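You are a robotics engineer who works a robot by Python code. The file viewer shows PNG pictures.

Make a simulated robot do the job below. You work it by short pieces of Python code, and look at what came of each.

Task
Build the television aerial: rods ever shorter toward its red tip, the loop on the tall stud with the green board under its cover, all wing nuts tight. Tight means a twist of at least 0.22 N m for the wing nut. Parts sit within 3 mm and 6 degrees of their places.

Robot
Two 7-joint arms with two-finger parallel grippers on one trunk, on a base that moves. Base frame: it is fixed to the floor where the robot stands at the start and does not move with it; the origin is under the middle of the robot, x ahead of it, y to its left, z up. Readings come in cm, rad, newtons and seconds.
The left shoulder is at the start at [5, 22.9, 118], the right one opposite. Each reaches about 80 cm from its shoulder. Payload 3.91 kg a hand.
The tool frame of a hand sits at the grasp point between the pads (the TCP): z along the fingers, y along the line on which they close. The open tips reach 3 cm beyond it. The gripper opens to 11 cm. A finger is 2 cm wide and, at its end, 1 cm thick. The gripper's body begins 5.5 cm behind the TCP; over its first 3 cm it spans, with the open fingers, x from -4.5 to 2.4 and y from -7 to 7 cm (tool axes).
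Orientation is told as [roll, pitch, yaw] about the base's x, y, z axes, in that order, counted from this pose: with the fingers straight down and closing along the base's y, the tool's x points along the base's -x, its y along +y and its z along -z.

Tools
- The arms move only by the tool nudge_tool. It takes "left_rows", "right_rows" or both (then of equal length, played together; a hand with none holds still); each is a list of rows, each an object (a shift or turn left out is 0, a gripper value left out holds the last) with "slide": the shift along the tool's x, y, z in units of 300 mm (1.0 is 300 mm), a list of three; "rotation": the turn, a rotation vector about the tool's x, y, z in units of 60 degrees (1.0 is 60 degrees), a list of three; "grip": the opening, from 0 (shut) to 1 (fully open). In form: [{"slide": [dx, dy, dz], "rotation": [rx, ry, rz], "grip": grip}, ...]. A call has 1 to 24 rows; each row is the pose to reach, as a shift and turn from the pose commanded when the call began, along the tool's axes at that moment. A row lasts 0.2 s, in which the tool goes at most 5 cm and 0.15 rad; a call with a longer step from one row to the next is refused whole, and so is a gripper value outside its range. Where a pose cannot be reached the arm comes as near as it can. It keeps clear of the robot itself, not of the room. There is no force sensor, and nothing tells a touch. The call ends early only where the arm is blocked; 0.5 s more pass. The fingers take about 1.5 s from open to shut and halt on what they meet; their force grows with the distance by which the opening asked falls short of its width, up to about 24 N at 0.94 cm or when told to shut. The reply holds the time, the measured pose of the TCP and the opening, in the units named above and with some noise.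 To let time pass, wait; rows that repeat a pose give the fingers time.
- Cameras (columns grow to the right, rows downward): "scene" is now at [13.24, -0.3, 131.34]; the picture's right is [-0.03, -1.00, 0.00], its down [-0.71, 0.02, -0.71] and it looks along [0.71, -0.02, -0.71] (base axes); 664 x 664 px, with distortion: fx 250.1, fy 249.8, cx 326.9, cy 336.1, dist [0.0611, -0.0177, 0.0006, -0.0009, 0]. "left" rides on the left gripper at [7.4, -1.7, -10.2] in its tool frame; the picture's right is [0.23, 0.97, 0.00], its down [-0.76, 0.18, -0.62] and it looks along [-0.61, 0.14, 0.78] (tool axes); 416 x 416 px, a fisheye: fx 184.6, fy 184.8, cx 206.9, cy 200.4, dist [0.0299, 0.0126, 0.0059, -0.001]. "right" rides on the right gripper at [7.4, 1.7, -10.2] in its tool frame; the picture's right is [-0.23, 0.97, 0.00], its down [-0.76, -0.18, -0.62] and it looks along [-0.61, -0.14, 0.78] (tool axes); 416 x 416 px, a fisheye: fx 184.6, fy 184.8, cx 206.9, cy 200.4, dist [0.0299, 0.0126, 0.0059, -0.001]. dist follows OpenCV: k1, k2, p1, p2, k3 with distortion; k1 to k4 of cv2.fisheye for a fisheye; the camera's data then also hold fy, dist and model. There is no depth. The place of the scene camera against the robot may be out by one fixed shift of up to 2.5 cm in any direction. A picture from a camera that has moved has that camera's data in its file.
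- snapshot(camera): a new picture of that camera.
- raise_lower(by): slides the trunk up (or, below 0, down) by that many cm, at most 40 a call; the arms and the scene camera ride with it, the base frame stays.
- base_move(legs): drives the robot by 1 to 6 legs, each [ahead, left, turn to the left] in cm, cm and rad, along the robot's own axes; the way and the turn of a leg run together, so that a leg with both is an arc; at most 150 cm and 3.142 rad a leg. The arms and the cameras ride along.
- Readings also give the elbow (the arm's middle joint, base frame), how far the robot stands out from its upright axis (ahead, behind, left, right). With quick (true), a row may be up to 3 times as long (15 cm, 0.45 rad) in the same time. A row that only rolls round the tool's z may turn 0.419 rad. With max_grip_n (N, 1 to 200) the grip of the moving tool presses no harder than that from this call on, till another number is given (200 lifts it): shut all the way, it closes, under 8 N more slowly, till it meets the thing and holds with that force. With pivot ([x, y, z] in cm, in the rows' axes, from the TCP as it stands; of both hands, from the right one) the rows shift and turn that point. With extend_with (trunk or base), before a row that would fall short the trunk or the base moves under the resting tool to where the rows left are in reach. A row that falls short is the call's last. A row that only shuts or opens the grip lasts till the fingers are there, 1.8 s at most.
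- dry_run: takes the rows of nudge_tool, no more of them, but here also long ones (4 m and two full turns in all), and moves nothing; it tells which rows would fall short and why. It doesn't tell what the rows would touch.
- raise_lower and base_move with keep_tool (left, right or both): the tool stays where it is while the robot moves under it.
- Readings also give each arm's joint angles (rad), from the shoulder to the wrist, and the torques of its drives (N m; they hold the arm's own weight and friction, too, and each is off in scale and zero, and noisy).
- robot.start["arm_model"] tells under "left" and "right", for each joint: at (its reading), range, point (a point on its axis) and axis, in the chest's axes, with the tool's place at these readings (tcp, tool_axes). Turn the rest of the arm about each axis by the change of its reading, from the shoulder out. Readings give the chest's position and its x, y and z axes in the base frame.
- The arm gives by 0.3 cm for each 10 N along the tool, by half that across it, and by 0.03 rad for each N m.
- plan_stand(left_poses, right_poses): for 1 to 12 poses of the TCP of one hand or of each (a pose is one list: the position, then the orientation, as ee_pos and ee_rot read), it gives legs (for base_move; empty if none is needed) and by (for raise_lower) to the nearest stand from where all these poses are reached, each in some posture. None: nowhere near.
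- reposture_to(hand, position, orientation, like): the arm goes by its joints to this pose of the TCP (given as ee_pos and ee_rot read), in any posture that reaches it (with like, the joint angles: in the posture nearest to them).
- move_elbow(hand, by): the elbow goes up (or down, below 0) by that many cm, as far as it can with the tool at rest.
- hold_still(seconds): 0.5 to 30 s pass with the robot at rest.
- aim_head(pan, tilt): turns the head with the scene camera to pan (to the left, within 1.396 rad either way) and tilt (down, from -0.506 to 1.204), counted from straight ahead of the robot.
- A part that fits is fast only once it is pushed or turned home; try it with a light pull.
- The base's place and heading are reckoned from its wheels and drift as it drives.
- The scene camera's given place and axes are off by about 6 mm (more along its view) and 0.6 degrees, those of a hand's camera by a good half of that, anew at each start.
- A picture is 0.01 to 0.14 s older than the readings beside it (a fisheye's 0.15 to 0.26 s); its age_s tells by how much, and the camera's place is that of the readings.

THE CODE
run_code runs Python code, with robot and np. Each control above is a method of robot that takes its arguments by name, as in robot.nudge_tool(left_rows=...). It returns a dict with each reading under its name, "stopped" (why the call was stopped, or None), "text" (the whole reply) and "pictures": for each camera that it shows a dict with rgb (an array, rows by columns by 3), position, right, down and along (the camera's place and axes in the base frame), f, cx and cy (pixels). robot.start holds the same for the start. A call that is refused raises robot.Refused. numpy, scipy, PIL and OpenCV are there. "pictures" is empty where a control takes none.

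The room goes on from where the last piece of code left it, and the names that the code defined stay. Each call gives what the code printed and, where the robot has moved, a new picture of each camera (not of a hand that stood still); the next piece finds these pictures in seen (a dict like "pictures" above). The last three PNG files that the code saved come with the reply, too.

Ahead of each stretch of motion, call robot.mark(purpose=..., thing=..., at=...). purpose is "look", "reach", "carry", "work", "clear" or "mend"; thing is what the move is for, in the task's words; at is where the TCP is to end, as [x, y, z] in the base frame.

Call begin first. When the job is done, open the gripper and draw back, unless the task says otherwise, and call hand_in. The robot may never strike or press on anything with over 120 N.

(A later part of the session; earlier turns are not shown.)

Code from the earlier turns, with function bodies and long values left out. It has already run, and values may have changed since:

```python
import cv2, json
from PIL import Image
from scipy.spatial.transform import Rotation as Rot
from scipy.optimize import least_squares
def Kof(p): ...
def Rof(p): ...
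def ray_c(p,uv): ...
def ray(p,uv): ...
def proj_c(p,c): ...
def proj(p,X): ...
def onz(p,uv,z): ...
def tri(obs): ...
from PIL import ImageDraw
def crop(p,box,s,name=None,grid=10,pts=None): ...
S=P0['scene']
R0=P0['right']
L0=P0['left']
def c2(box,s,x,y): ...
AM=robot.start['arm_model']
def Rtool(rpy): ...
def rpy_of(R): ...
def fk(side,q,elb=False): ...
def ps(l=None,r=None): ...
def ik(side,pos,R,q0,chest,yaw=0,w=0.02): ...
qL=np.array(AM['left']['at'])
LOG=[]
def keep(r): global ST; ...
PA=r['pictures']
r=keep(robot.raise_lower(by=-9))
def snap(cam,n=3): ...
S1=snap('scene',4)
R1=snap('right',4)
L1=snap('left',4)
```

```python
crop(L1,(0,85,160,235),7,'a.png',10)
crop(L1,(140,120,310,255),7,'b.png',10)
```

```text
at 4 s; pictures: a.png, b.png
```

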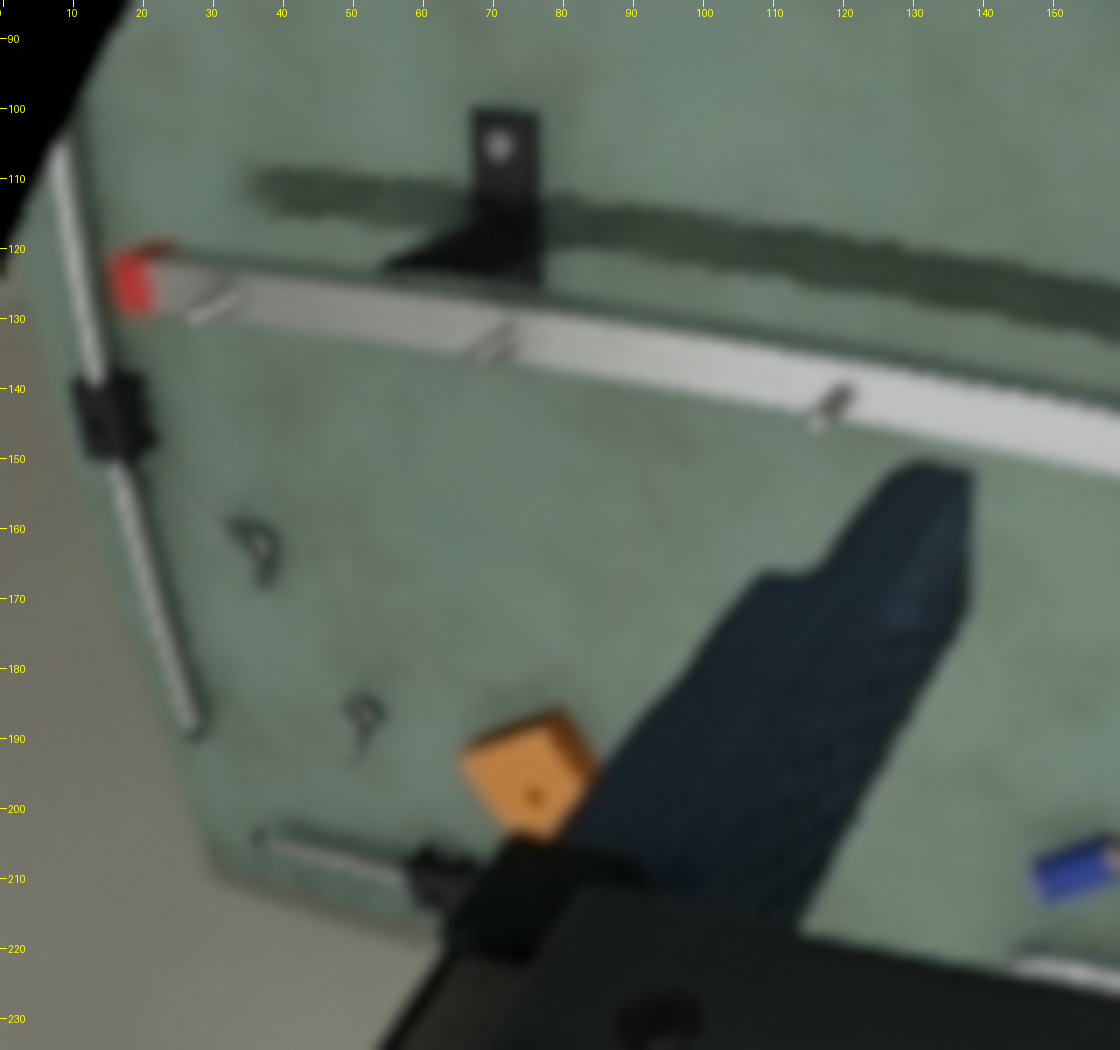

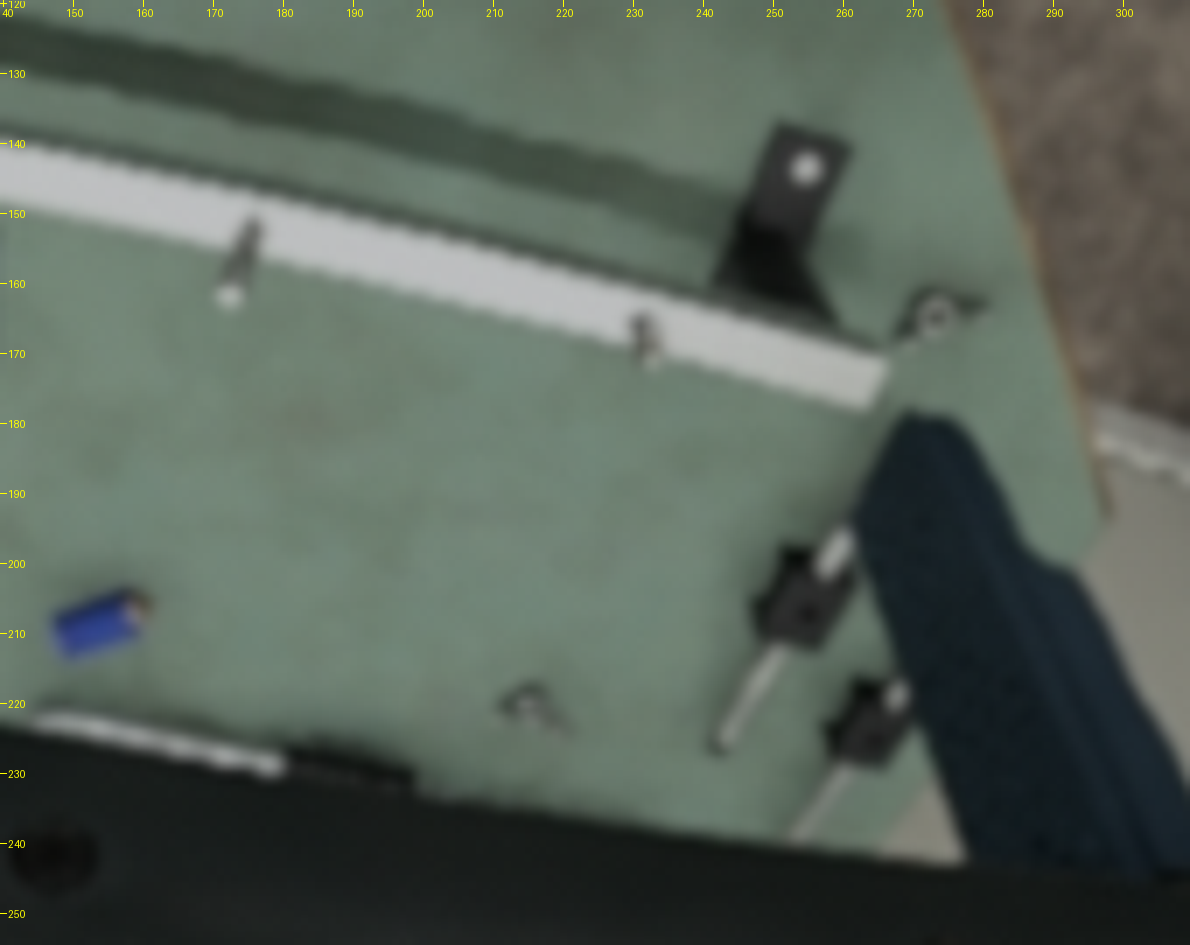

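```python
V={'S0':(S,'scene',0),'R0':(R0,'right',0),'L0':(L0,'left',0),'S1':(S1,'scene',1),'R1':(R1,'right',1),'L1':(L1,'left',1)}
CR={'S0':('S0',(160,270),4),'R0':('R0',(140,120),5),'L0':('L0',(25,105),5),'Sa':('S1',(110,295),6),'Sb':('S1',(290,295),6),'R1':('R1',(100,85),4.5),'La':('L1',(0,85),7),'Lb':('L1',(140,120),7)}
raw={
'screwR':dict(S0=(764,369),R0=(471,333),L0=(366,329),Sb=(455,730),R1=(555,220),La=(499,146)),
'screwL':dict(S0=(221,369),R0=(998,254),L0=(994,460),Sa=(366,726),R1=(1203,163),Lb=(806,167)),
'red':dict(S0=(905,275),R0=(337,457),L0=(187,398),Sb=(763,545),R1=(370,367),La=(131,285)),
't1':dict(Sa=(452,506),Lb=(653,360)),
't2':dict(S0=(408,240),Sa=(755,470),R1=(1106,299),Lb=(229,297),L0=(723,566)),
't3':dict(Sa=(1080,505),R1=(908,305),La=(817,423)),
't4':dict(Sb=(310,505),R1=(698,334),La=(472,358)),
't5':dict(Sb=(638,511),R1=(463,372),La=(196,318)),
'b1':dict(Sa=(476,536),Lb=(641,323)),
'b2':dict(Sa=(780,536),R1=(1068,270),Lb=(253,226)),
'b3':dict(Sa=(1085,537),R1=(894,290),La=(842,392)),
'b4':dict(Sb=(308,538),R1=(688,318),La=(510,335)),
'b5':dict(Sb=(630,542),La=(232,293)),
'cover':dict(S0=(759,142),R1=(595,597),La=(534,797)),
'A0':dict(S0=(1055,405),R0=(165,346),L0=(101,234),Sb=(1102,845),R1=(161,242)),
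'A1':dict(Sb=(860,180),R1=(316,654),La=(195,735)),
'Ah':dict(S0=(1011,245),Sb=(961,441)),
'B0':dict(Sb=(325,107),S0=(709,99)),
'B1':dict(Sb=(786,101),La=(260,837)),
'C0':dict(Sa=(265,530),R1=(1258,275),L0=(1052,572),S0=(163,287)),
'C1':dict(Sa=(452,241),R1=(1198,463),Lb=(720,747)),
'Ch':dict(Sa=(362,366),Lb=(807,612)),
'D0':dict(Sa=(167,457),S0=(106,256),R0=(1090,355),L0=(1107,620)),
'Dh':dict(Sa=(285,271),Lb=(873,733)),
'n1':dict(Sa=(235,641),Lb=(936,316),R1=(1258,208)),
'n2':dict(Lb=(526,705),R1=(1114,474),S0=(320,163)),
'n5':dict(Sb=(757,361),R1=(370,517),La=(260,543)),
'n6':dict(Sb=(631,238),R1=(453,595),La=(363,713)),
'n4':dict(Sb=(186,179),R1=(755,590)),
'board':dict(Sb=(1037,1031),R1=(197,122)),
'coil1':dict(Sb=(1018,985),R1=(208,144)),
'coil2':dict(Sb=(1077,1071),R1=(178,105)),
'cornerL':dict(Sa=(24,518),Lb=(1108,520),S0=(41,288),R0=(1132,317),L0=(1178,598)),
'cornerFR':dict(S0=(1188,549),R0=(37,217),L0=(28,70),R1=(12,95)),
'footR0':dict(Sb=(421,767),R1=(579,197),La=(540,113)),
'footR1':dict(Sb=(494,767),R1=(528,202),La=(471,106)),
'footL0':dict(Sa=(320,763),Lb=(853,147),R1=(1217,146)),
'footL1':dict(Sa=(399,763),Lb=(779,120),R1=(1186,147)),
}
OBS=[]
for k,d in raw.items():
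    for c,xy in d.items():
        v,b,s=CR[c]; OBS.append((k,v,np.array(c2(b,s,*xy))))
CAL={c:np.zeros(6) for c in('scene','left','right')}
def fix(p,cam,cal=None,drift=None):
    c=(cal or CAL)[cam]; R=Rof(p); q=dict(p)
    pos=p['position']+R@c[:3]; R=R@Rot.from_rotvec(c[3:]).as_matrix()
    if drift is not None:
        D=Rot.from_euler('z',drift[2]).as_matrix(); o=np.array([21.4,0,0]); pos=D@(pos-o)+o+[drift[0],drift[1],0]; R=D@R
    q['position']=pos;q['right'],q['down'],q['along']=R.T; return q
def BA(V,OBS,nd,ref,sig=0.5):
    names=sorted({o[0] for o in OBS}); X0=np.array([tri([(V[v][0],uv) for k,v,uv in OBS if k==n])[0] for n in names])
    vs=list(V); byv={v:([names.index(k) for k,w,uv in OBS if w==v],np.array([uv for k,w,uv in OBS if w==v])) for v in vs}
    def unpack(x):
        cal={c:x[6*i:6*i+6] for i,c in enumerate(('scene','left','right'))}
        dr=x[18:18+3*nd].reshape(nd,3); pv=x[18+3*nd:18+3*nd+6*len(vs)].reshape(-1,6); return cal,dr,pv,x[18+3*nd+6*len(vs):].reshape(-1,3)
    def cams(x):
        cal,dr,pv,X=unpack(x)
        return {v:fix(V[v][0],V[v][1],{V[v][1]:cal[V[v][1]]+pv[i]},dr[V[v][2]]) for i,v in enumerate(vs)}
    def f(x):
        cal,dr,pv,X=unpack(x); C=cams(x); r=[]
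        for v in vs:
            if len(byv[v][0]): r.append(((proj(C[v],X[byv[v][0]])-byv[v][1])/sig).ravel())
        r+= [cal['scene']/[1.3,1.3,1.3,.007,.007,.007],cal['left']/[.2,.2,.3,.004,.004,.004],cal['right']/[.2,.2,.3,.004,.004,.004],(pv/[.05,.05,.05,.001,.001,.001]).ravel()]
        for i in range(nd): r.append(dr[i]/([1e-3,1e-3,1e-5] if i==ref else [.6,.6,.01]))
        return np.concatenate(r)
    x0=np.r_[np.zeros(18+3*nd+6*len(vs)),X0.ravel()]
    s=least_squares(f,x0,loss='soft_l1',f_scale=2,x_scale='jac',max_nfev=40)
    cal,dr,pv,X=unpack(s.x); C=cams(s.x); PT=dict(zip(names,X))
    res=[(k,v,np.round(proj(C[v],PT[k])-uv,1)) for k,v,uv in OBS]
    print('rms',np.sqrt(np.mean([r[2]**2 for r in res])),[r for r in res if np.abs(r[2]).max()>1])
    return cal,dr,PT,C
cal,dr,PT,CC=BA(V,OBS,2,1)
print(cal,dr)
for k,v in PT.items(): print(k,v)
```

```text
rms 0.22601622360647772 []
{'scene': array([ 1.073, -1.604,  1.88 , -0.005, -0.002, -0.001]), 'left': array([ 0.093, -0.128,  0.1  , -0.   ,  0.001, -0.002]), 'right': array([-0.038,  0.114, -0.134, -0.001, -0.001,  0.004])} [[ 0.722  0.118  0.   ]
 [-0.    -0.    -0.   ]]
A0 [ 55.843 -27.688  77.546]
A1 [ 84.766 -29.882  77.676]
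Ah [ 69.808 -28.36   78.669]
B0 [89.615 -6.868 78.183]
B1 [ 90.025 -28.138  77.744]
C0 [68.377 34.255 77.412]
C1 [82.734 33.493 77.303]
Ch [75.361 33.764 77.941]
D0 [71.934 39.462 77.207]
Dh [79.674 38.122 78.678]
b1 [64.172 23.696 82.813]
b2 [63.655 14.362 83.123]
b3 [63.326  5.006 83.241]
b4 [63.101 -4.367 83.122]
b5 [ 62.668 -14.14   83.164]
board [ 50.987 -24.035  76.777]
coil1 [ 52.096 -23.855  77.018]
coil2 [ 49.89  -24.499  77.144]
cornerFR [ 46.372 -33.138  75.816]
cornerL [70.493 44.46  75.562]
cover [ 83.41  -10.817  78.023]
footL0 [60.367 29.568 76.207]
footL1 [60.352 27.284 75.996]
footR0 [59.028 -7.865 76.412]
footR1 [ 58.84  -10.205  76.597]
n1 [64.564 33.999 76.439]
n2 [82.44  25.983 77.131]
n4 [86.276 -0.5   76.978]
n5 [ 75.173 -23.007  76.742]
n6 [ 82.105 -19.599  76.954]
red [ 62.501 -18.217  83.212]
screwL [61.238 28.309 76.658]
screwR [59.955 -9.091 76.81 ]
t1 [64.302 23.879 84.264]
t2 [63.821 14.362 86.227]
t3 [63.46   5.026 84.703]
t4 [63.079 -4.325 84.814]
t5 [ 62.866 -14.148  84.589]
at 4 s; pictures: none, as the robot has not moved
```

```python
CAL.update(cal)
from scipy.spatial.transform import Slerp
from scipy.ndimage import gaussian_filter1d
def pose(side): return np.array(ST[side+'_ee_pos'],float),Rtool(ST[side+'_ee_rot'])
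def Y(deg): return Rtool([0,0,np.radians(deg)])
GAP={'left':11.,'right':11.}
def plan(side,wps,v=4.2,w=0.13,blend=2.0,n=None,p0=None,R0_=None,gspan=(0,1)):
    # wps: list of (pos,R,gap) absolute; gives list of (pos,R,gap) per row, eased, corners rounded
    a,b=pose(side); p0=a if p0 is None else p0; R0_=b if R0_ is None else R0_
    P=[p0]+[np.array(x[0],float) for x in wps]; Rs=[R0_]+[x[1] for x in wps]; G=[GAP[side]]+[x[2] for x in wps]
    T=[0]
    for i in range(1,len(P)):
        T.append(T[-1]+max(np.linalg.norm(P[i]-P[i-1])/v,Rot.from_matrix(Rs[i-1].T@Rs[i]).magnitude()/w,1e-3))
    T=np.array(T); M=600; t=np.linspace(0,T[-1],M); P=np.array(P)
    X=np.stack([np.interp(t,T,P[:,k]) for k in range(3)],1)
    if len(wps)>1 and blend>0:
        sg=min(blend/v/T[-1]*M,M/8); Xe=np.r_[2*X[0]-X[:0:-1],X,2*X[-1]-X[-2::-1]]
        X=gaussian_filter1d(Xe,sg,axis=0)[M-1:2*M-1]
    N=n or max(1,int(np.ceil(T[-1]+min(2,T[-1]))))
    k=(np.arange(N)+.5); ramp=min(2.,N/2); sp=np.minimum(1,np.minimum(k,N-k)/ramp); s=np.cumsum(sp)/sp.sum()*T[-1]; s[-1]=T[-1]; s=np.minimum(s,T[-1])
    sl=Slerp(T,Rot.from_matrix(np.array(Rs)))
    return [(np.array([np.interp(u,t,X[:,j]) for j in range(3)]),sl(u).as_matrix(),float(np.interp(u,T,G))) for u in s]
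def torows(seq,p0,R0_):
    return [{'slide':(R0_.T@(p-p0)/30).tolist(),'rotation':(Rot.from_matrix(R0_.T@R).as_rotvec()/(np.pi/3)).tolist(),'grip':float(np.clip(g/11,0,1))} for p,R,g in seq]
def show(side):
    print(side,ST[side+'_ee_pos'],np.degrees(ST[side+'_ee_rot']).round(2),'gap',ST[side+'_finger_gap'],'q',ST[side+'_joint angles'],'tq',ST[side+'_joint torques'],'elb',ST[side+'_elbow'])
def run(seqs,dry=False,quiet=False,**kw):
    N=max(len(s) for s in seqs.values()); assert N<=24,N
    args={}
    for side,s in seqs.items():
        s=list(s)+[s[-1]]*(N-len(s)); args[side+'_rows']=torows(s,*pose(side))
    if dry:
        r=robot.dry_run(**args); print(N,r['text']); return r
    r=keep(robot.nudge_tool(**args,**kw))
    for side,s in seqs.items():
        GAP[side]=s[-1][2]
        if not quiet: show(side)
    if not quiet: print('t',ST['time_s'],'rows',N,'chest',ST['chest position'])
    return r
sq={'left':plan('left',[([75.4,33.8,91],Y(-3),5.2)]),'right':plan('right',[([62,-38,98],Y(-4),5.2)])}
run(sq,dry=True)
robot.mark(purpose="reach",thing="shortest rod",at=[75.4,33.8,91])
r=run(sq); print(r['text']); print(r['pictures'].keys())
```

```text
9 every row is in reach
left [75.57, 33.6, 90.9] [-0.06  0.11 -3.04] gap 5.2 q [1.511, 0.846, -1.454, 1.318, -1.627, 1.634, -2.733] tq [13.56, 1.35, 5.91, 0.32, 0.11, 0.08, 0.25] elb [47.83, 45.1, 107.96]
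right [62.19, -37.79, 97.8] [ 0.11  0.06 -3.95] gap 5.18 q [1.621, 1.304, -1.388, 1.862, -1.487, 1.789, -2.498] tq [8.86, 0.22, 5.57, -0.44, 0.08, -0.08, -0.09] elb [36.8, -51.83, 109.96]
t 6.1 rows 9 chest [21.09, 0.14, 109.14]
time_s: 6.1
left_ee_pos: [75.57, 33.6, 90.9]
left_ee_rot: [-0.001, 0.002, -0.053]
left_finger_gap: 5.2
left_joint angles: [1.511, 0.846, -1.454, 1.318, -1.627, 1.634, -2.733]
left_joint torques: [13.56, 1.35, 5.91, 0.32, 0.11, 0.08, 0.25]
left_elbow: [47.83, 45.1, 107.96]
right_ee_pos: [62.19, -37.79, 97.8]
right_ee_rot: [0.002, 0.001, -0.069]
right_finger_gap: 5.18
right_joint angles: [1.621, 1.304, -1.388, 1.862, -1.487, 1.789, -2.498]
right_joint torques: [8.86, 0.22, 5.57, -0.44, 0.08, -0.08, -0.09]
right_elbow: [36.8, -51.83, 109.96]
left joints allow a turn about the tool's z of: [0.175, -5.76]
right joints allow a turn about the tool's z of: [5.411, -0.349]
trunk travel left (down, up): [-31.0, 19.3]
robot x, y, heading: [21.26, -0.09, 0.002]
stands out: [59.2, 29.5, 51.1, 58.6]
chest position: [21.09, 0.14, 109.14]
chest axes: [[1.0, 0.006, 0.0], [-0.006, 1.0, 0.0], [0.0, 0.0, 1.0]]
head pan, tilt: [-0.03, 0.787]
dict_keys([])
at 6 s; pictures: scene, right, left
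```

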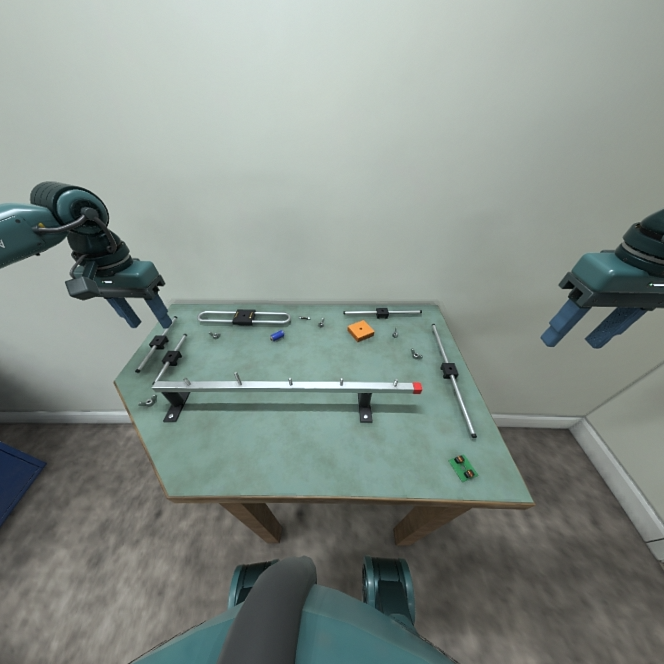

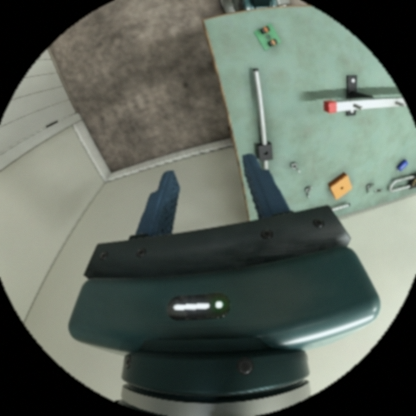

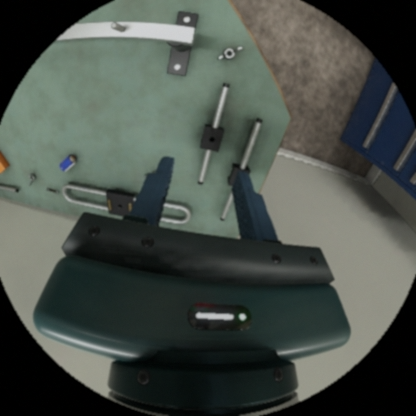

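```python
def snap(cam,n=4):
    ps_=[robot.snapshot(camera=cam)['pictures'][cam] for i in range(n)]
    p=dict(ps_[-1]); p['rgb']=np.mean([q['rgb'].astype(float) for q in ps_],0)
    p['sd']=np.std([q['position'] for q in ps_],0)
    for k in ('position','right','down','along'): p[k]=np.mean([q[k] for q in ps_],0)
    p['cam']=cam; p['st']=dict(ST)
    return p
def crop(p,box,s,name=None,grid=10,pts=None,gam=1.0,lines=None):
    a=p['rgb'] if isinstance(p,dict) else p
    a=a[box[1]:box[3],box[0]:box[2]].astype(np.float32)
    a=cv2.resize(a,None,fx=s,fy=s,interpolation=cv2.INTER_CUBIC)
    a=255*np.clip(a/255,0,1)**gam
    im=Image.fromarray(a.astype(np.uint8)); d=ImageDraw.Draw(im)
    if grid:
        for x in range(-(-box[0]//grid)*grid,box[2],grid):
            X=(x+.5-box[0])*s; d.line([X,0,X,6],fill=(255,255,0)); d.text((X-8,7),str(x),fill=(255,255,0))
        for y in range(-(-box[1]//grid)*grid,box[3],grid):
            Y_=(y+.5-box[1])*s; d.line([0,Y_,6,Y_],fill=(255,255,0)); d.text((8,Y_-5),str(y),fill=(255,255,0))
    if pts is not None:
        for u,v in pts:
            X=(u+.5-box[0])*s;Y_=(v+.5-box[1])*s; d.ellipse([X-1.5,Y_-1.5,X+1.5,Y_+1.5],fill=(255,0,255))
    for L in (lines or []):
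        d.line([((u+.5-box[0])*s-.5,(v+.5-box[1])*s-.5) for u,v in L],fill=(255,0,255),width=1)
    if name: im.save(name)
    return im
S2=snap('scene',6);L2=snap('left');R2=snap('right')
print(L2['sd'],L2['position'])
crop(L2,(150,5,295,230),5,'a.png',gam=.7)
crop(S2,(190,300,440,370),6,'b.png',gam=.7)
crop(R2,(235,15,416,220),5,'c.png',gam=.8)
```

```text
[0. 0. 0.] [ 68.12  32.18 100.94]
at 6 s; pictures: a.png, b.png, c.png
```

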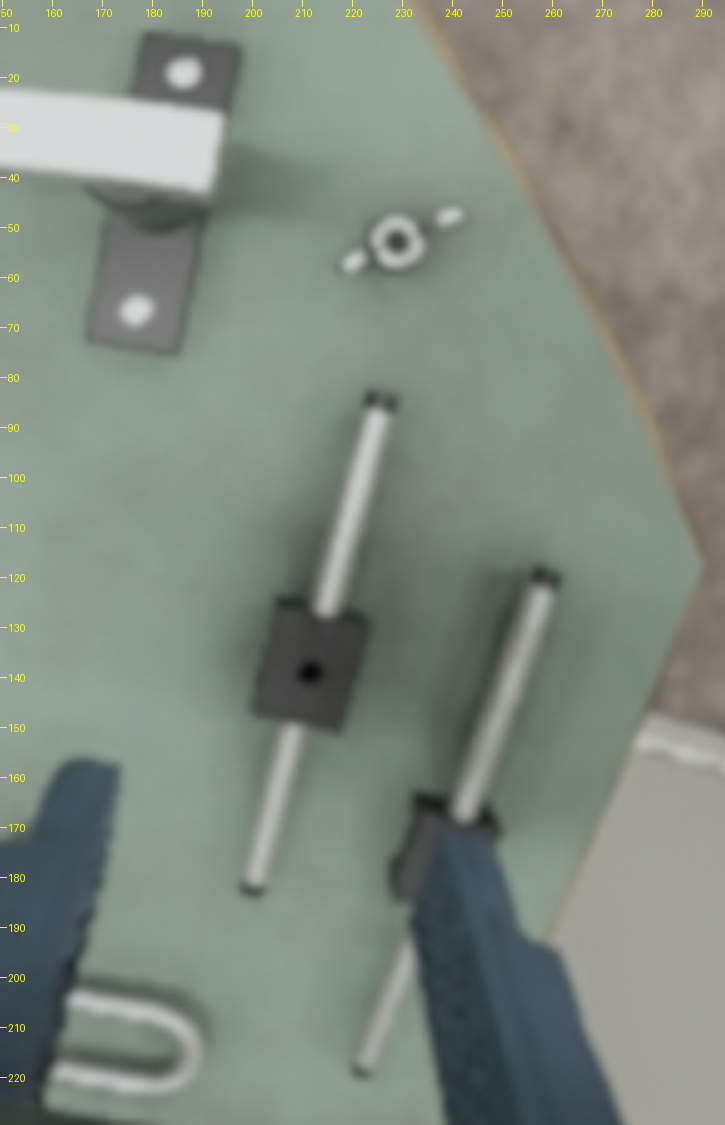

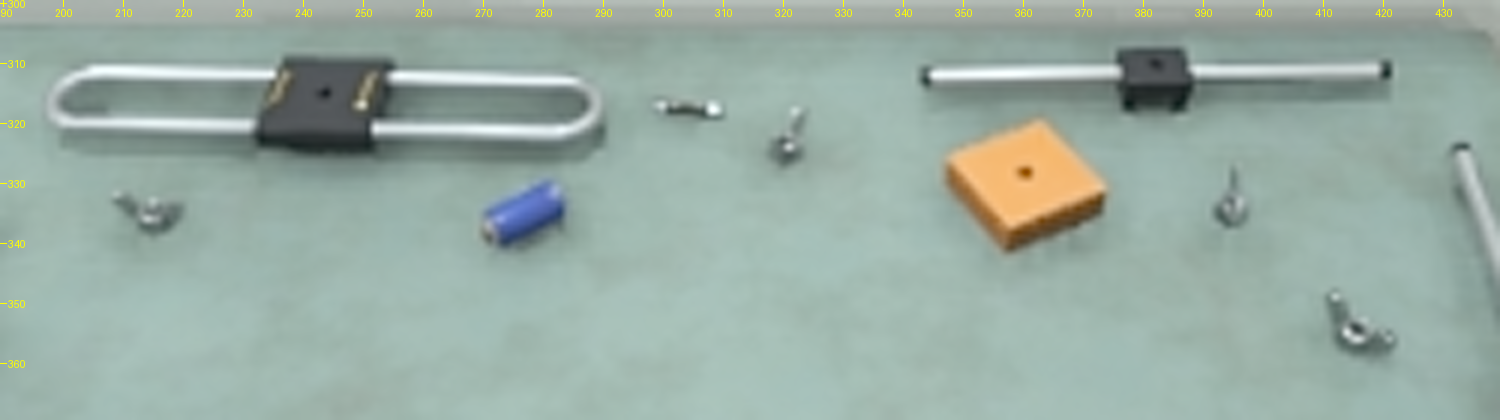

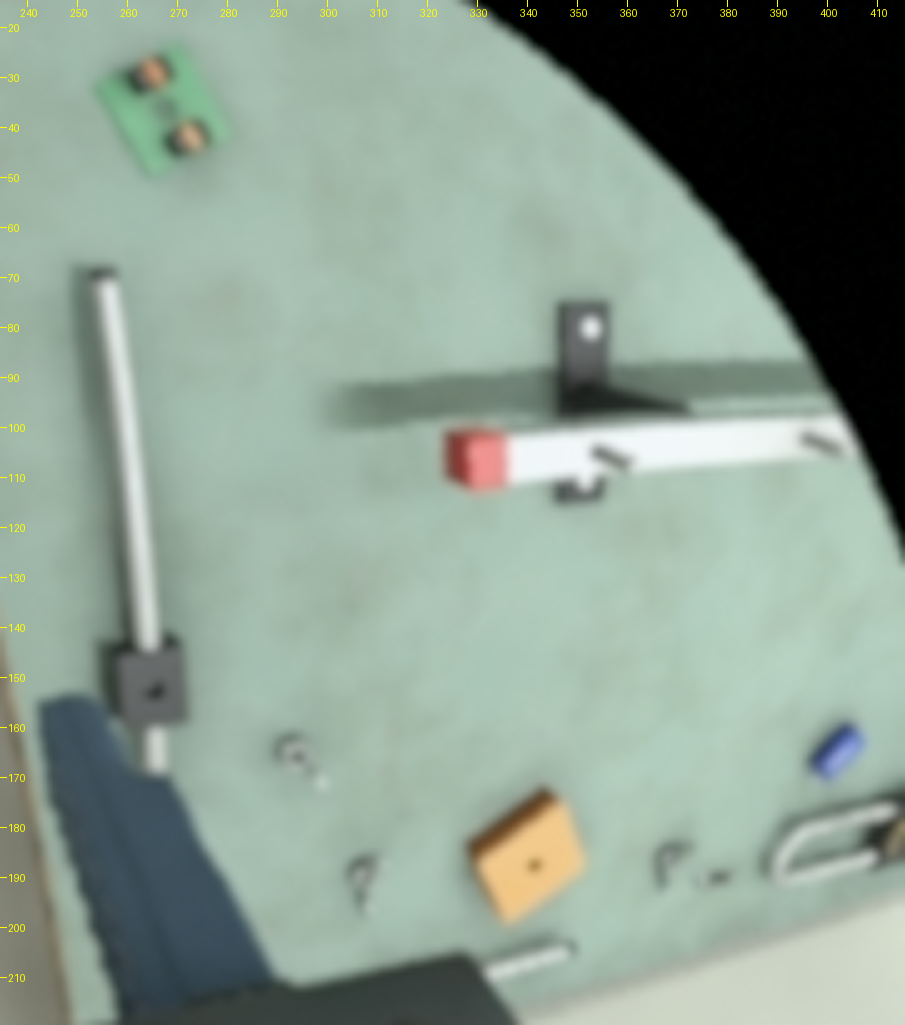

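```python
def addv(name,p,d=1): V[name]=(p,p['cam'],d)
def addo(view,box,s,**pts):
    for k,xy in pts.items():
        OBS[:]=[o for o in OBS if not(o[0]==k and o[1]==view)]
        OBS.append((k,view,np.array(c2(box,s,*xy))))
addv('S2',S2);addv('L2',L2);addv('R2',R2)
addo('L2',(150,5),5,screwL=(184,73),footL0=(241,46),footL1=(143,32),n1=(397,241),C0=(380,402),C1=(252,888),Ch=(310,673),D0=(543,577),cornerL=(701,566))
addo('S2',(190,300),6,cover=(1025,172),n2=(152,212),n4=(787,147),n6=(1232,206),n5=(1357,329),B0=(926,76),B1=(1386,70))
addo('R2',(235,15),5,board=(165,109),coil1=(189,137),coil2=(151,73),A0=(103,273),Ah=(155,691),screwR=(591,327),footR0=(609,302),footR1=(558,303),red=(487,461),b5=(598,455),t5=(630,464),b4=(805,438),t4=(842,448),n5=(294,752),n6=(361,875),cover=(535,865),n4=(674,859),B0=(572,948))
for p,side in((L0,'left'),(L1,'left'),(L2,'left'),(R0,'right'),(R1,'right'),(R2,'right')):
    st=robot.start if p is L0 or p is R0 else (LOG[1] if p is L1 or p is R1 else ST)
    Rt=Rtool(st[side+'_ee_rot']); print(side,Rt.T@(p['position']-st[side+'_ee_pos']),(Rt.T@Rof(p)).T.ravel())
crop(L2,(55,5,205,85),8,'a.png',gam=.9)
crop(L2,(0,140,205,235),6,'b.png',gam=.7)
crop(S2,(125,305,250,430),9,'c.png',gam=.6)
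```

```text
left [  7.42  -1.79 -10.15] [ 0.228  0.974  0.001 -0.761  0.179 -0.623 -0.607  0.141  0.782]
left [  7.505  -1.89  -10.192] [ 0.225  0.974  0.001 -0.762  0.177 -0.623 -0.607  0.139  0.782]
left [  7.384  -1.823 -10.023] [ 0.227  0.974 -0.    -0.762  0.177 -0.622 -0.606  0.141  0.783]
right [  7.118   1.817 -10.239] [-0.229  0.973 -0.001 -0.761 -0.18  -0.623 -0.606 -0.142  0.782]
right [  7.393   1.799 -10.167] [-0.225  0.974  0.001 -0.764 -0.176 -0.621 -0.605 -0.14   0.784]
right [  7.293   1.702 -10.099] [-0.229  0.974 -0.002 -0.762 -0.18  -0.622 -0.606 -0.14   0.783]
at 6 s; pictures: a.png, b.png, c.png
```

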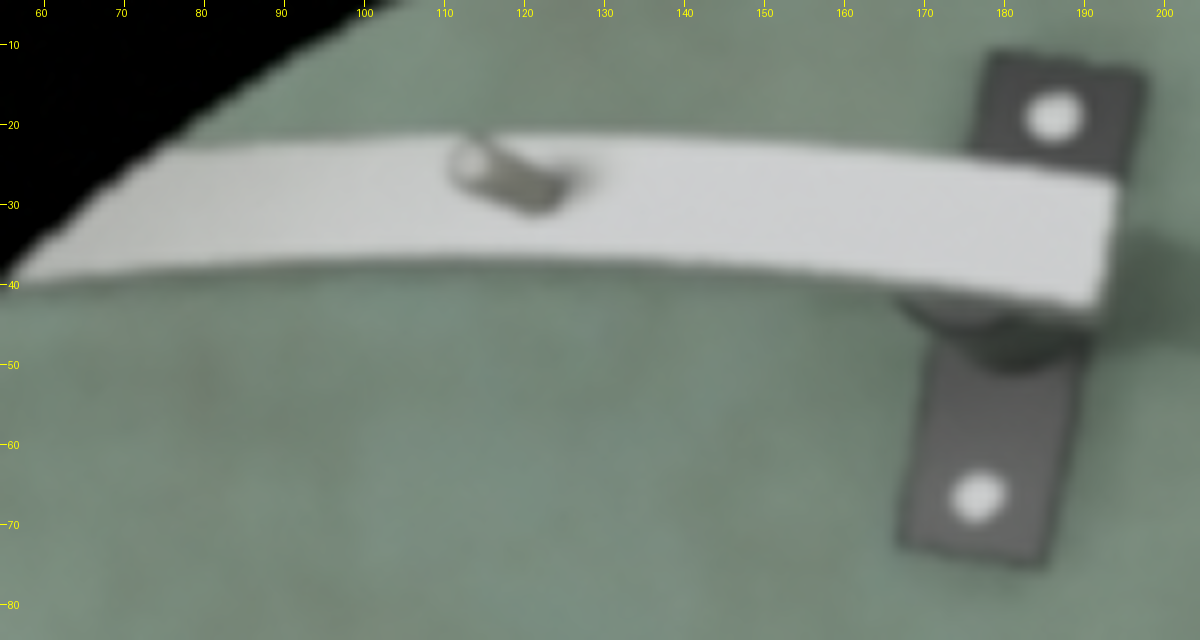

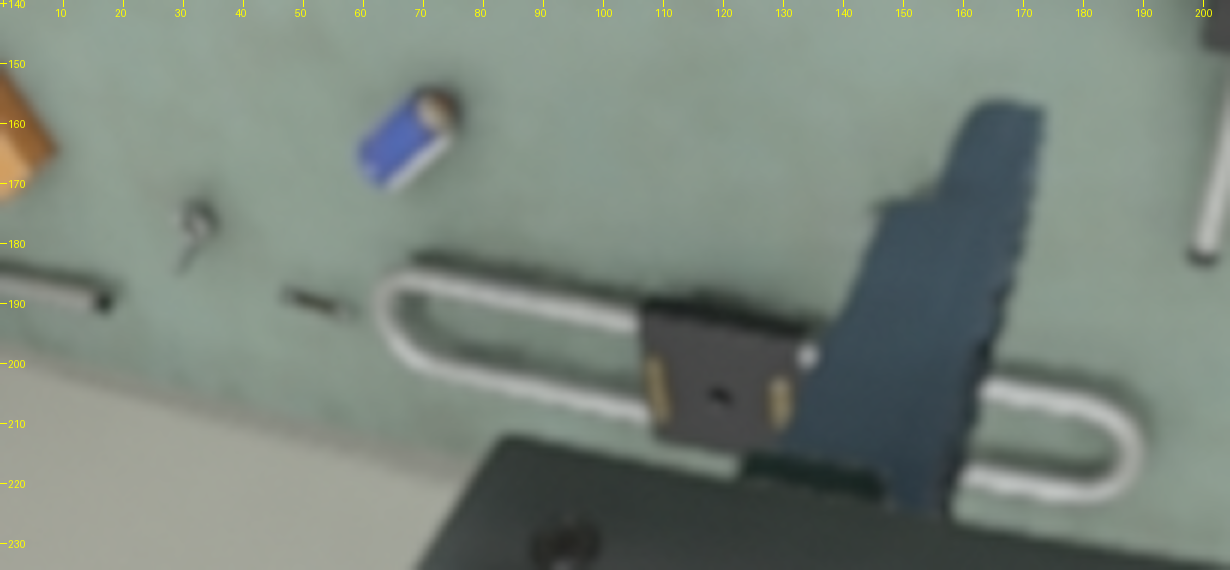

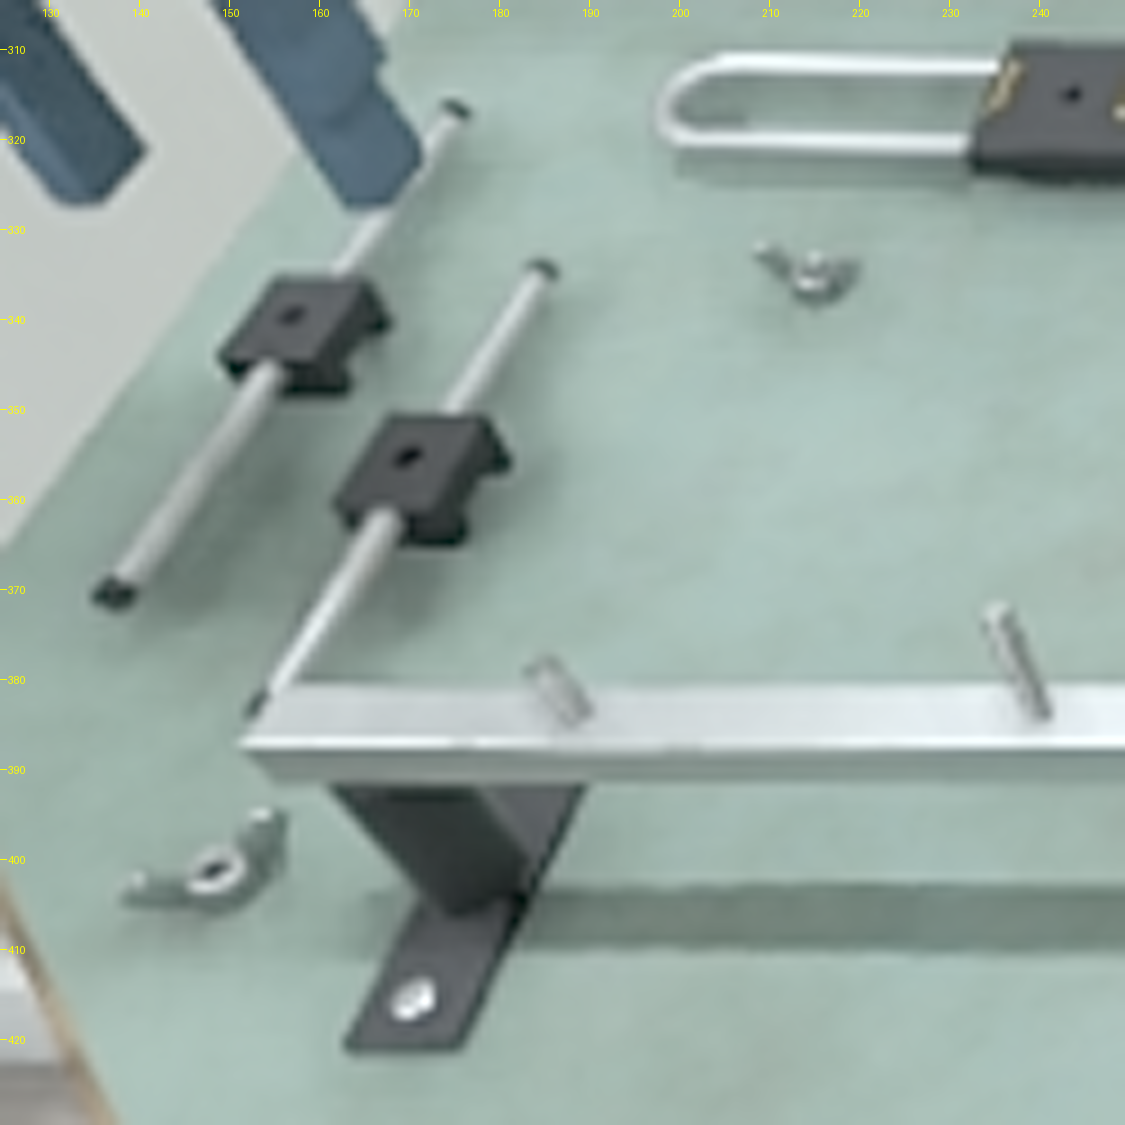

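```python
addo('L2',(55,5),8,t1=(469,161),b1=(541,193),boomE0=(1117,180),boomE1=(1099,305))
addo('L2',(0,140),6,looph=(720,395),B0=(103,302),n4=(198,220))
addo('L2',(150,5),5,Cc0=(275,608),Cc1=(369,619),Cc2=(342,733),Cc3=(250,714),D1=(362,1070),n1w0=(353,262),n1w1=(451,216))
addo('S2',(125,305),9,Cc0=(432,507),Cc1=(333,503),Cc2=(388,413),Cc3=(487,415),Ch=(408,457),Dh=(292,316),D1=(456,109),C1=(542,269),D0=(115,595),n1=(215,870),looph=(1073,94),boomE0=(240,745),n1w0=(262,817),n1w1=(138,882),screwL=(413,1000),footL0=(342,1052),footL1=(463,1052),t1=(541,666),b1=(578,712),t2=(996,612),b2=(1040,712))
addo('L1',(140,120),7,boomE0=(888,362),boomE1=(866,408))
OBS[:]=[o for o in OBS if not(o[0]=='Ch' and o[1]=='L1')]
cal,dr,PT,CC=BA(V,OBS,2,1); CAL.update(cal)
print(cal,dr)
for k,v in PT.items(): print(k,v)
print(np.linalg.norm(PT['Cc0']-PT['Cc1']),np.linalg.norm(PT['Cc2']-PT['Cc1']),np.linalg.norm(PT['D0']-PT['D1']),np.linalg.norm(PT['C0']-PT['C1']))
```

```text
rms 0.238636477557503 []
{'scene': array([ 1.121, -1.53 ,  1.658, -0.001, -0.001, -0.003]), 'left': array([ 0.199, -0.121,  0.217, -0.005,  0.001, -0.004]), 'right': array([-0.222,  0.168, -0.138, -0.006, -0.002,  0.002])} [[ 0.369  0.127 -0.   ]
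 [-0.    -0.     0.   ]]
A0 [ 56.207 -28.293  76.952]
A1 [ 85.797 -30.593  77.108]
Ah [ 70.953 -29.379  77.495]
B0 [91.395 -7.162 77.065]
B1 [ 91.144 -28.795  77.202]
C0 [68.999 34.793 76.693]
C1 [83.609 34.048 76.667]
Cc0 [74.687 33.229 77.021]
Cc1 [74.533 35.609 77.208]
Cc2 [77.873 35.649 77.043]
Cc3 [77.748 33.072 77.073]
Ch [76.275 34.448 77.115]
D0 [72.473 39.996 76.594]
D1 [90.73  39.217 76.572]
Dh [80.616 38.881 77.919]
b1 [64.548 23.981 82.367]
b2 [64.08  14.48  82.636]
b3 [63.75   4.993 82.789]
b4 [63.535 -4.527 82.681]
b5 [ 63.211 -14.487  82.694]
board [ 51.345 -24.727  75.854]
boomE0 [64.004 30.474 82.263]
boomE1 [65.447 30.512 82.164]
coil1 [ 52.398 -24.385  76.441]
coil2 [ 50.186 -25.1    76.434]
cornerFR [ 46.597 -33.89   75.089]
cornerL [71.154 45.179 74.783]
cover [ 84.369 -11.119  77.403]
footL0 [60.753 29.943 75.564]
footL1 [60.694 27.56  75.442]
footR0 [59.485 -8.111 75.795]
footR1 [ 59.364 -10.559  75.797]
looph [90.372 20.552 77.317]
n1 [64.976 34.419 75.913]
n1w0 [65.805 33.451 76.771]
n1w1 [64.219 35.407 76.764]
n2 [83.18  26.36  76.676]
n4 [87.564 -0.531 76.195]
n5 [ 75.916 -23.536  76.201]
n6 [ 83.295 -20.207  76.125]
red [ 63.037 -18.707  82.604]
screwL [61.708 28.757 75.881]
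screwR [60.389 -9.361 76.191]
t1 [64.504 23.986 84.17 ]
t2 [64.211 14.506 85.837]
t3 [63.878  5.015 84.279]
t4 [63.494 -4.491 84.37 ]
t5 [ 63.254 -14.443  84.223]
2.3920873857465774 3.3445996294640206 18.273626422718664 14.629782359141185
at 6 s; pictures: none, as the robot has not moved
```

```python
MOUNT={'left':[],'right':[]}
def note_mount(p):
    side=p['cam'];st=p['st'];Rt=Rtool(st[side+'_ee_rot']);MOUNT[side].append((Rt.T@(p['position']-st[side+'_ee_pos']),Rt.T@Rof(p)))
for p,side,st in((L0,'left',robot.start),(L1,'left',LOG[1]),(L2,'left',LOG[2]),(R0,'right',robot.start),(R1,'right',LOG[1]),(R2,'right',LOG[2])):
    p['cam']=side;p['st']={k:v for k,v in st.items() if k!='pictures'};note_mount(p)
NOM={'left':np.array([7.4,-1.72,-10.2]),'right':np.array([7.4,1.72,-10.2])}
def mountR(side): return Rot.from_matrix(np.array([m[1] for m in MOUNT[side]])).mean().as_matrix()
def tool_of(p):
    side=p['cam'];Rt=Rof(p)@mountR(side).T; return p['position']-Rt@NOM[side],Rt
def look(side,n=4):
    p=snap(side,n); note_mount(p); t,R=tool_of(p)
    ST[side+'_ee_pos']=t.round(3).tolist(); ST[side+'_ee_rot']=rpy_of(R).round(5).tolist(); print(side,'tool from cam',t,np.degrees(rpy_of(R)))
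    return p
L2b=look('left',1)
r=run({'left':plan('left',[([76.2,34.4,83.3],Y(-3),4.6)])})
L3=look('left'); 
crop(L3,(130,30,320,230),6,'a.png',gam=.7)
```

```text
left tool from cam [75.572 33.503 90.719] [-0.03   0.159 -3.027]
left [75.91, 34.55, 83.42] [ 0.   -0.23 -3.09] gap 4.68 q [1.384, 0.84, -1.482, 1.265, -1.676, 1.48, -2.777] tq [13.62, 2.08, 5.65, 0.1, 0.07, 0.1, 0.19] elb [47.86, 45.06, 105.24]
t 7.4 rows 4 chest [21.09, 0.14, 109.14]
left tool from cam [75.906 34.541 83.405] [ 0.068 -0.257 -2.991]
at 7 s; pictures: scene, left, a.png
```

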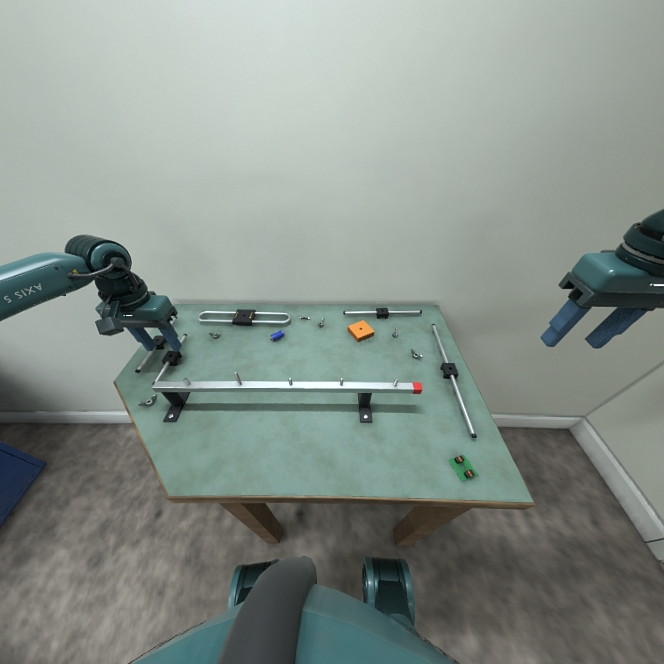

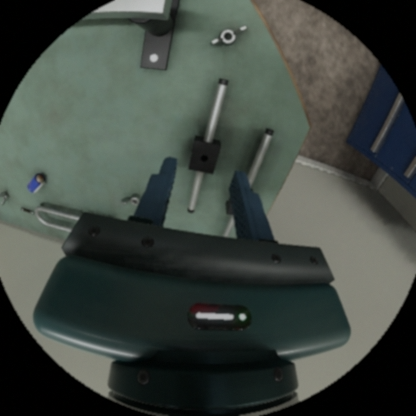

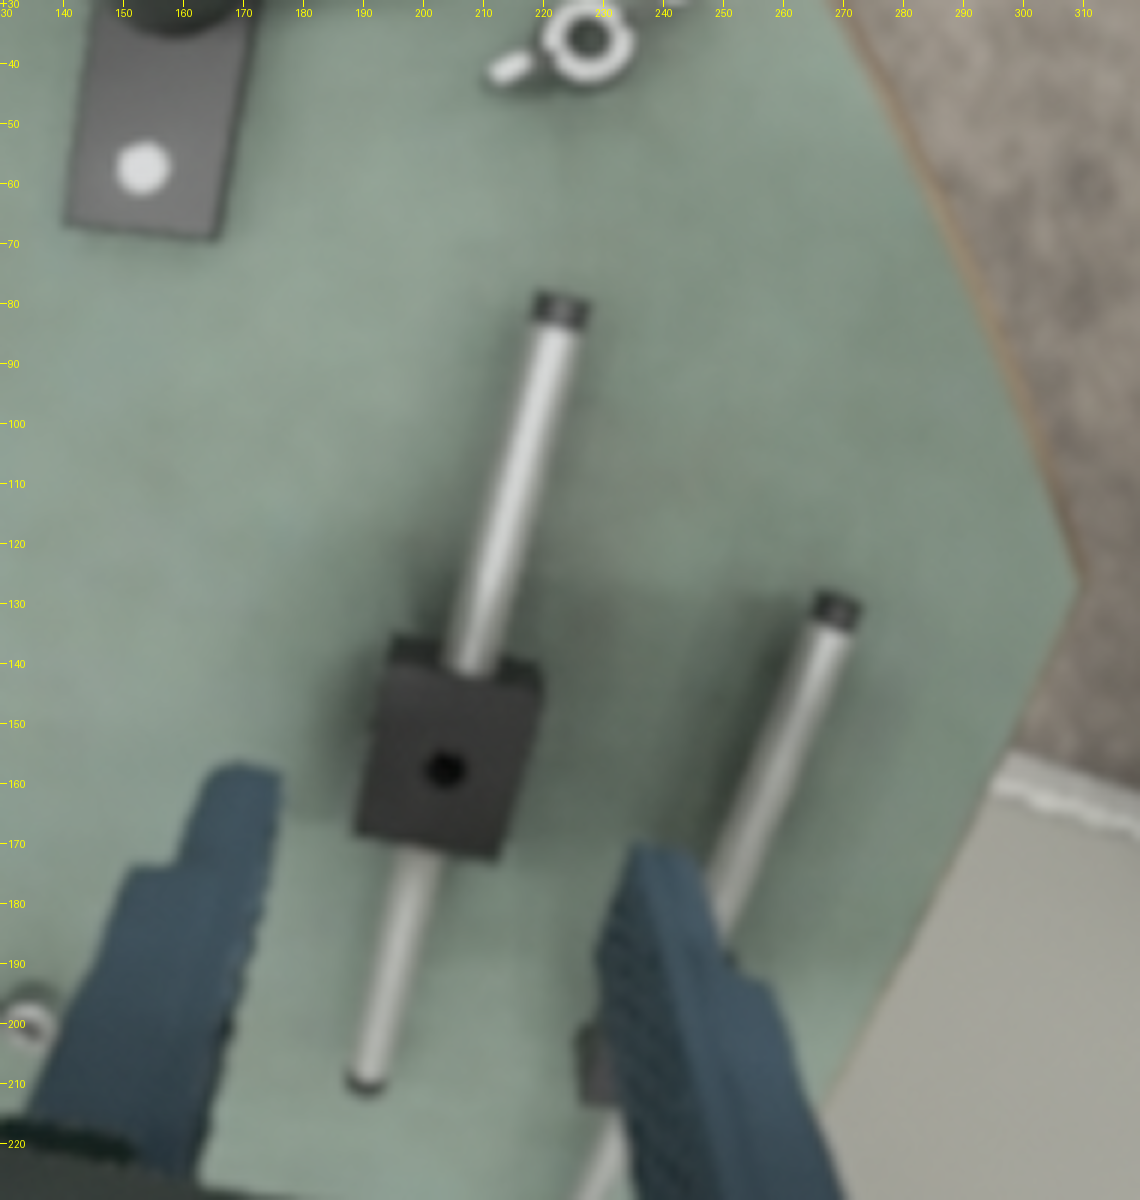

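```python
addv('L3',L3)
addo('L3',(130,30),6,screwL2=(143,168),footL2=(62,226),footL3=(221,241),n1=(589,40),n1w0=(510,68),C0=(561,311),C1=(366,1083),Ch=(445,770),Cc0=(387,665),Cc1=(545,686),Cc2=(498,863),Cc3=(354,834),D0=(835,609),cornerL=(1079,581))
addo('L2',(55,5),8,screwL2=(978,497),footL2=(896,548),footL3=(1047,570))
OBS[:]=[o for o in OBS if o[0] not in('Dh',)]
def BA(V,OBS,nd,ref,sig=0.5,groups=(),extra=None,init=None,pvs=(.03,.0006)):
    cnt={}
    for o in OBS: cnt[o[0]]=cnt.get(o[0],0)+1
    OB=[o for o in OBS if cnt[o[0]]>1]
    names=sorted({o[0] for o in OB}); X0=np.array([tri([(fix(V[v][0],V[v][1]),uv) for k,v,uv in OB if k==n])[0] for n in names])
    vs=list(V); byv={v:([names.index(k) for k,w,uv in OB if w==v],np.array([uv for k,w,uv in OB if w==v])) for v in vs}
    def unpack(x):
        cal={c:x[6*i:6*i+6] for i,c in enumerate(('scene','left','right'))}
        dr=x[18:18+3*nd].reshape(nd,3); pv=x[18+3*nd:18+3*nd+6*len(vs)].reshape(-1,6); return cal,dr,pv,x[18+3*nd+6*len(vs):].reshape(-1,3)
    cache={}
    def cams(x):
        cal,dr,pv,X=unpack(x); o={}
        for i,v in enumerate(vs):
            c=cal[V[v][1]]+pv[i]; key=(c.tobytes(),dr[V[v][2]].tobytes())
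            if cache.get(v,(0,))[0]!=key:
                q=fix(V[v][0],V[v][1],{V[v][1]:c},dr[V[v][2]]); q['R']=Rof(q); cache[v]=(key,q)
            o[v]=cache[v][1]
        return o
    def f(x):
        cal,dr,pv,X=unpack(x); C=cams(x); r=[]
        for v in vs:
            if len(byv[v][0]): r.append(((proj_c(C[v],(X[byv[v][0]]-C[v]['position'])@C[v]['R'])-byv[v][1])/sig).ravel())
        r+= [cal['scene']/[1.3,1.3,1.3,.007,.007,.007],cal['left']/[.2,.2,.3,.004,.004,.004],cal['right']/[.2,.2,.3,.004,.004,.004],(pv/([pvs[0]]*3+[pvs[1]]*3)).ravel()]
        for i in range(nd): r.append(dr[i]/([1e-3,1e-3,1e-5] if i==ref else [.8,.8,.02]))
        for g in groups:
            z=np.array([X[names.index(n),2] for n in g if n in names]); r.append((z-z.mean())/.02)
        if extra: r.append(extra(dict(zip(names,X)),cal))
        return np.concatenate(r)
    x0=np.r_[CAL['scene'],CAL['left'],CAL['right'],np.zeros(3*nd+6*len(vs)),X0.ravel()]
    s=least_squares(f,x0,loss='soft_l1',f_scale=2,x_scale='jac',max_nfev=30)
    cal,dr,pv,X=unpack(s.x); C=cams(s.x); PT=dict(zip(names,X))
    res=[(k,v,np.round(proj(C[v],PT[k])-uv,1)) for k,v,uv in OB]
    print('rms',np.sqrt(np.mean([r[2]**2 for r in res])),[r for r in res if np.abs(r[2]).max()>1])
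    cov=np.linalg.pinv(s.jac.T@s.jac); print('sd cal',np.sqrt(np.diag(cov))[:18])
    return cal,dr,PT,C
GR=[['b1','b2','b3','b4','b5','boomE0','boomE1'],['t1','t3','t4','t5'],['screwL','screwR','screwL2'],['footL0','footL1','footL2','footL3','footR0','footR1'],['A0','A1','B0','B1','C0','C1','D0','D1'],['Cc0','Cc1','Cc2','Cc3','Ch','Ah'],['n1','n2','n4','n5','n6'],['cornerL','cornerFR']]
cal,dr,PT,CC=BA(V,OBS,2,1,groups=GR); CAL.update(cal)
print(cal,dr)
for k,v in PT.items(): print(k,v)
def tp(p,Xt):
    t,R=tool_of(p); return t+np.array(Xt)@R.T
def finger_lines(p,gap):
    q=fix(p,p['cam']); L=[]
    for s in(-1,1):
        L.append(proj(q,tp(p,[[1,s*gap/2,0],[1,s*gap/2,3],[-1,s*gap/2,3],[-1,s*gap/2,0]])))
        L.append(proj(q,tp(p,[[1,s*gap/2,3],[1,s*(gap/2+1),3]])))
    return L
crop(L3,(145,130,275,230),9,'a.png',gam=.7,lines=finger_lines(L3,4.68))
crop(L3,(195,10,260,60),14,'b.png',gam=.8)
S3=snap('scene',6); q=fix(S3,'scene')
crop(S3,(120,310,200,380),14,'c.png',gam=.6,lines=[proj(q,tp(L3,[[1,s*2.34,0],[1,s*2.34,3],[-1,s*2.34,3],[-1,s*2.34,0]])) for s in (-1,1)])
```

```text
rms 0.27336860126368345 []
sd cal [0.207 0.188 0.223 0.002 0.002 0.002 0.181 0.159 0.225 0.002 0.002 0.002 0.186 0.163 0.214 0.002 0.002 0.002]
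{'scene': array([ 1.275, -1.585,  1.675, -0.002, -0.005, -0.001]), 'left': array([ 0.156, -0.049,  0.181, -0.004,  0.005, -0.003]), 'right': array([-0.321,  0.126, -0.018, -0.005,  0.001,  0.003])} [[ 0.375  0.071 -0.001]
 [-0.    -0.     0.   ]]
A0 [ 56.244 -28.278  76.798]
A1 [ 85.963 -30.613  76.8  ]
Ah [ 71.079 -29.379  77.206]
B0 [91.554 -7.109 76.805]
B1 [ 91.426 -28.863  76.8  ]
C0 [68.941 34.848 76.8  ]
C1 [83.52  34.13  76.799]
Cc0 [74.604 33.307 77.204]
Cc1 [74.508 35.746 77.205]
Cc2 [77.785 35.697 77.205]
Cc3 [77.667 33.183 77.204]
Ch [76.223 34.515 77.206]
D0 [72.369 40.031 76.799]
D1 [90.53  39.251 76.799]
b1 [64.53  24.043 82.484]
b2 [64.167 14.58  82.489]
b3 [63.89   5.043 82.491]
b4 [63.606 -4.495 82.492]
b5 [ 63.28  -14.476  82.491]
board [ 51.376 -24.723  75.665]
boomE0 [63.984 30.517 82.483]
boomE1 [65.432 30.567 82.484]
coil1 [ 52.432 -24.381  76.255]
coil2 [ 50.216 -25.101  76.247]
cornerFR [ 46.615 -33.814  74.995]
cornerL [71.005 45.189 74.996]
cover [ 84.47  -11.054  77.236]
footL0 [60.717 30.024 75.617]
footL1 [60.654 27.618 75.61 ]
footL2 [68.657 27.351 75.616]
footL3 [68.715 29.803 75.615]
footR0 [59.527 -8.067 75.617]
footR1 [ 59.407 -10.52   75.617]
looph [90.343 20.657 77.321]
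n1 [64.951 34.49  76.027]
n1w0 [65.756 33.502 76.917]
n1w1 [64.175 35.464 76.901]
n2 [83.821 26.82  76.029]
n4 [87.645 -0.459 76.03 ]
n5 [ 75.986 -23.497  76.027]
n6 [ 83.319 -20.14   76.026]
red [ 63.089 -18.695  82.449]
screwL [61.666 28.821 75.995]
screwL2 [67.716 28.609 75.997]
screwR [60.446 -9.322 76.   ]
t1 [64.494 24.035 84.215]
t2 [64.269 14.572 85.773]
t3 [63.91   5.056 84.211]
t4 [63.553 -4.465 84.215]
t5 [ 63.258 -14.434  84.205]
at 7 s; pictures: a.png, b.png, c.png
```

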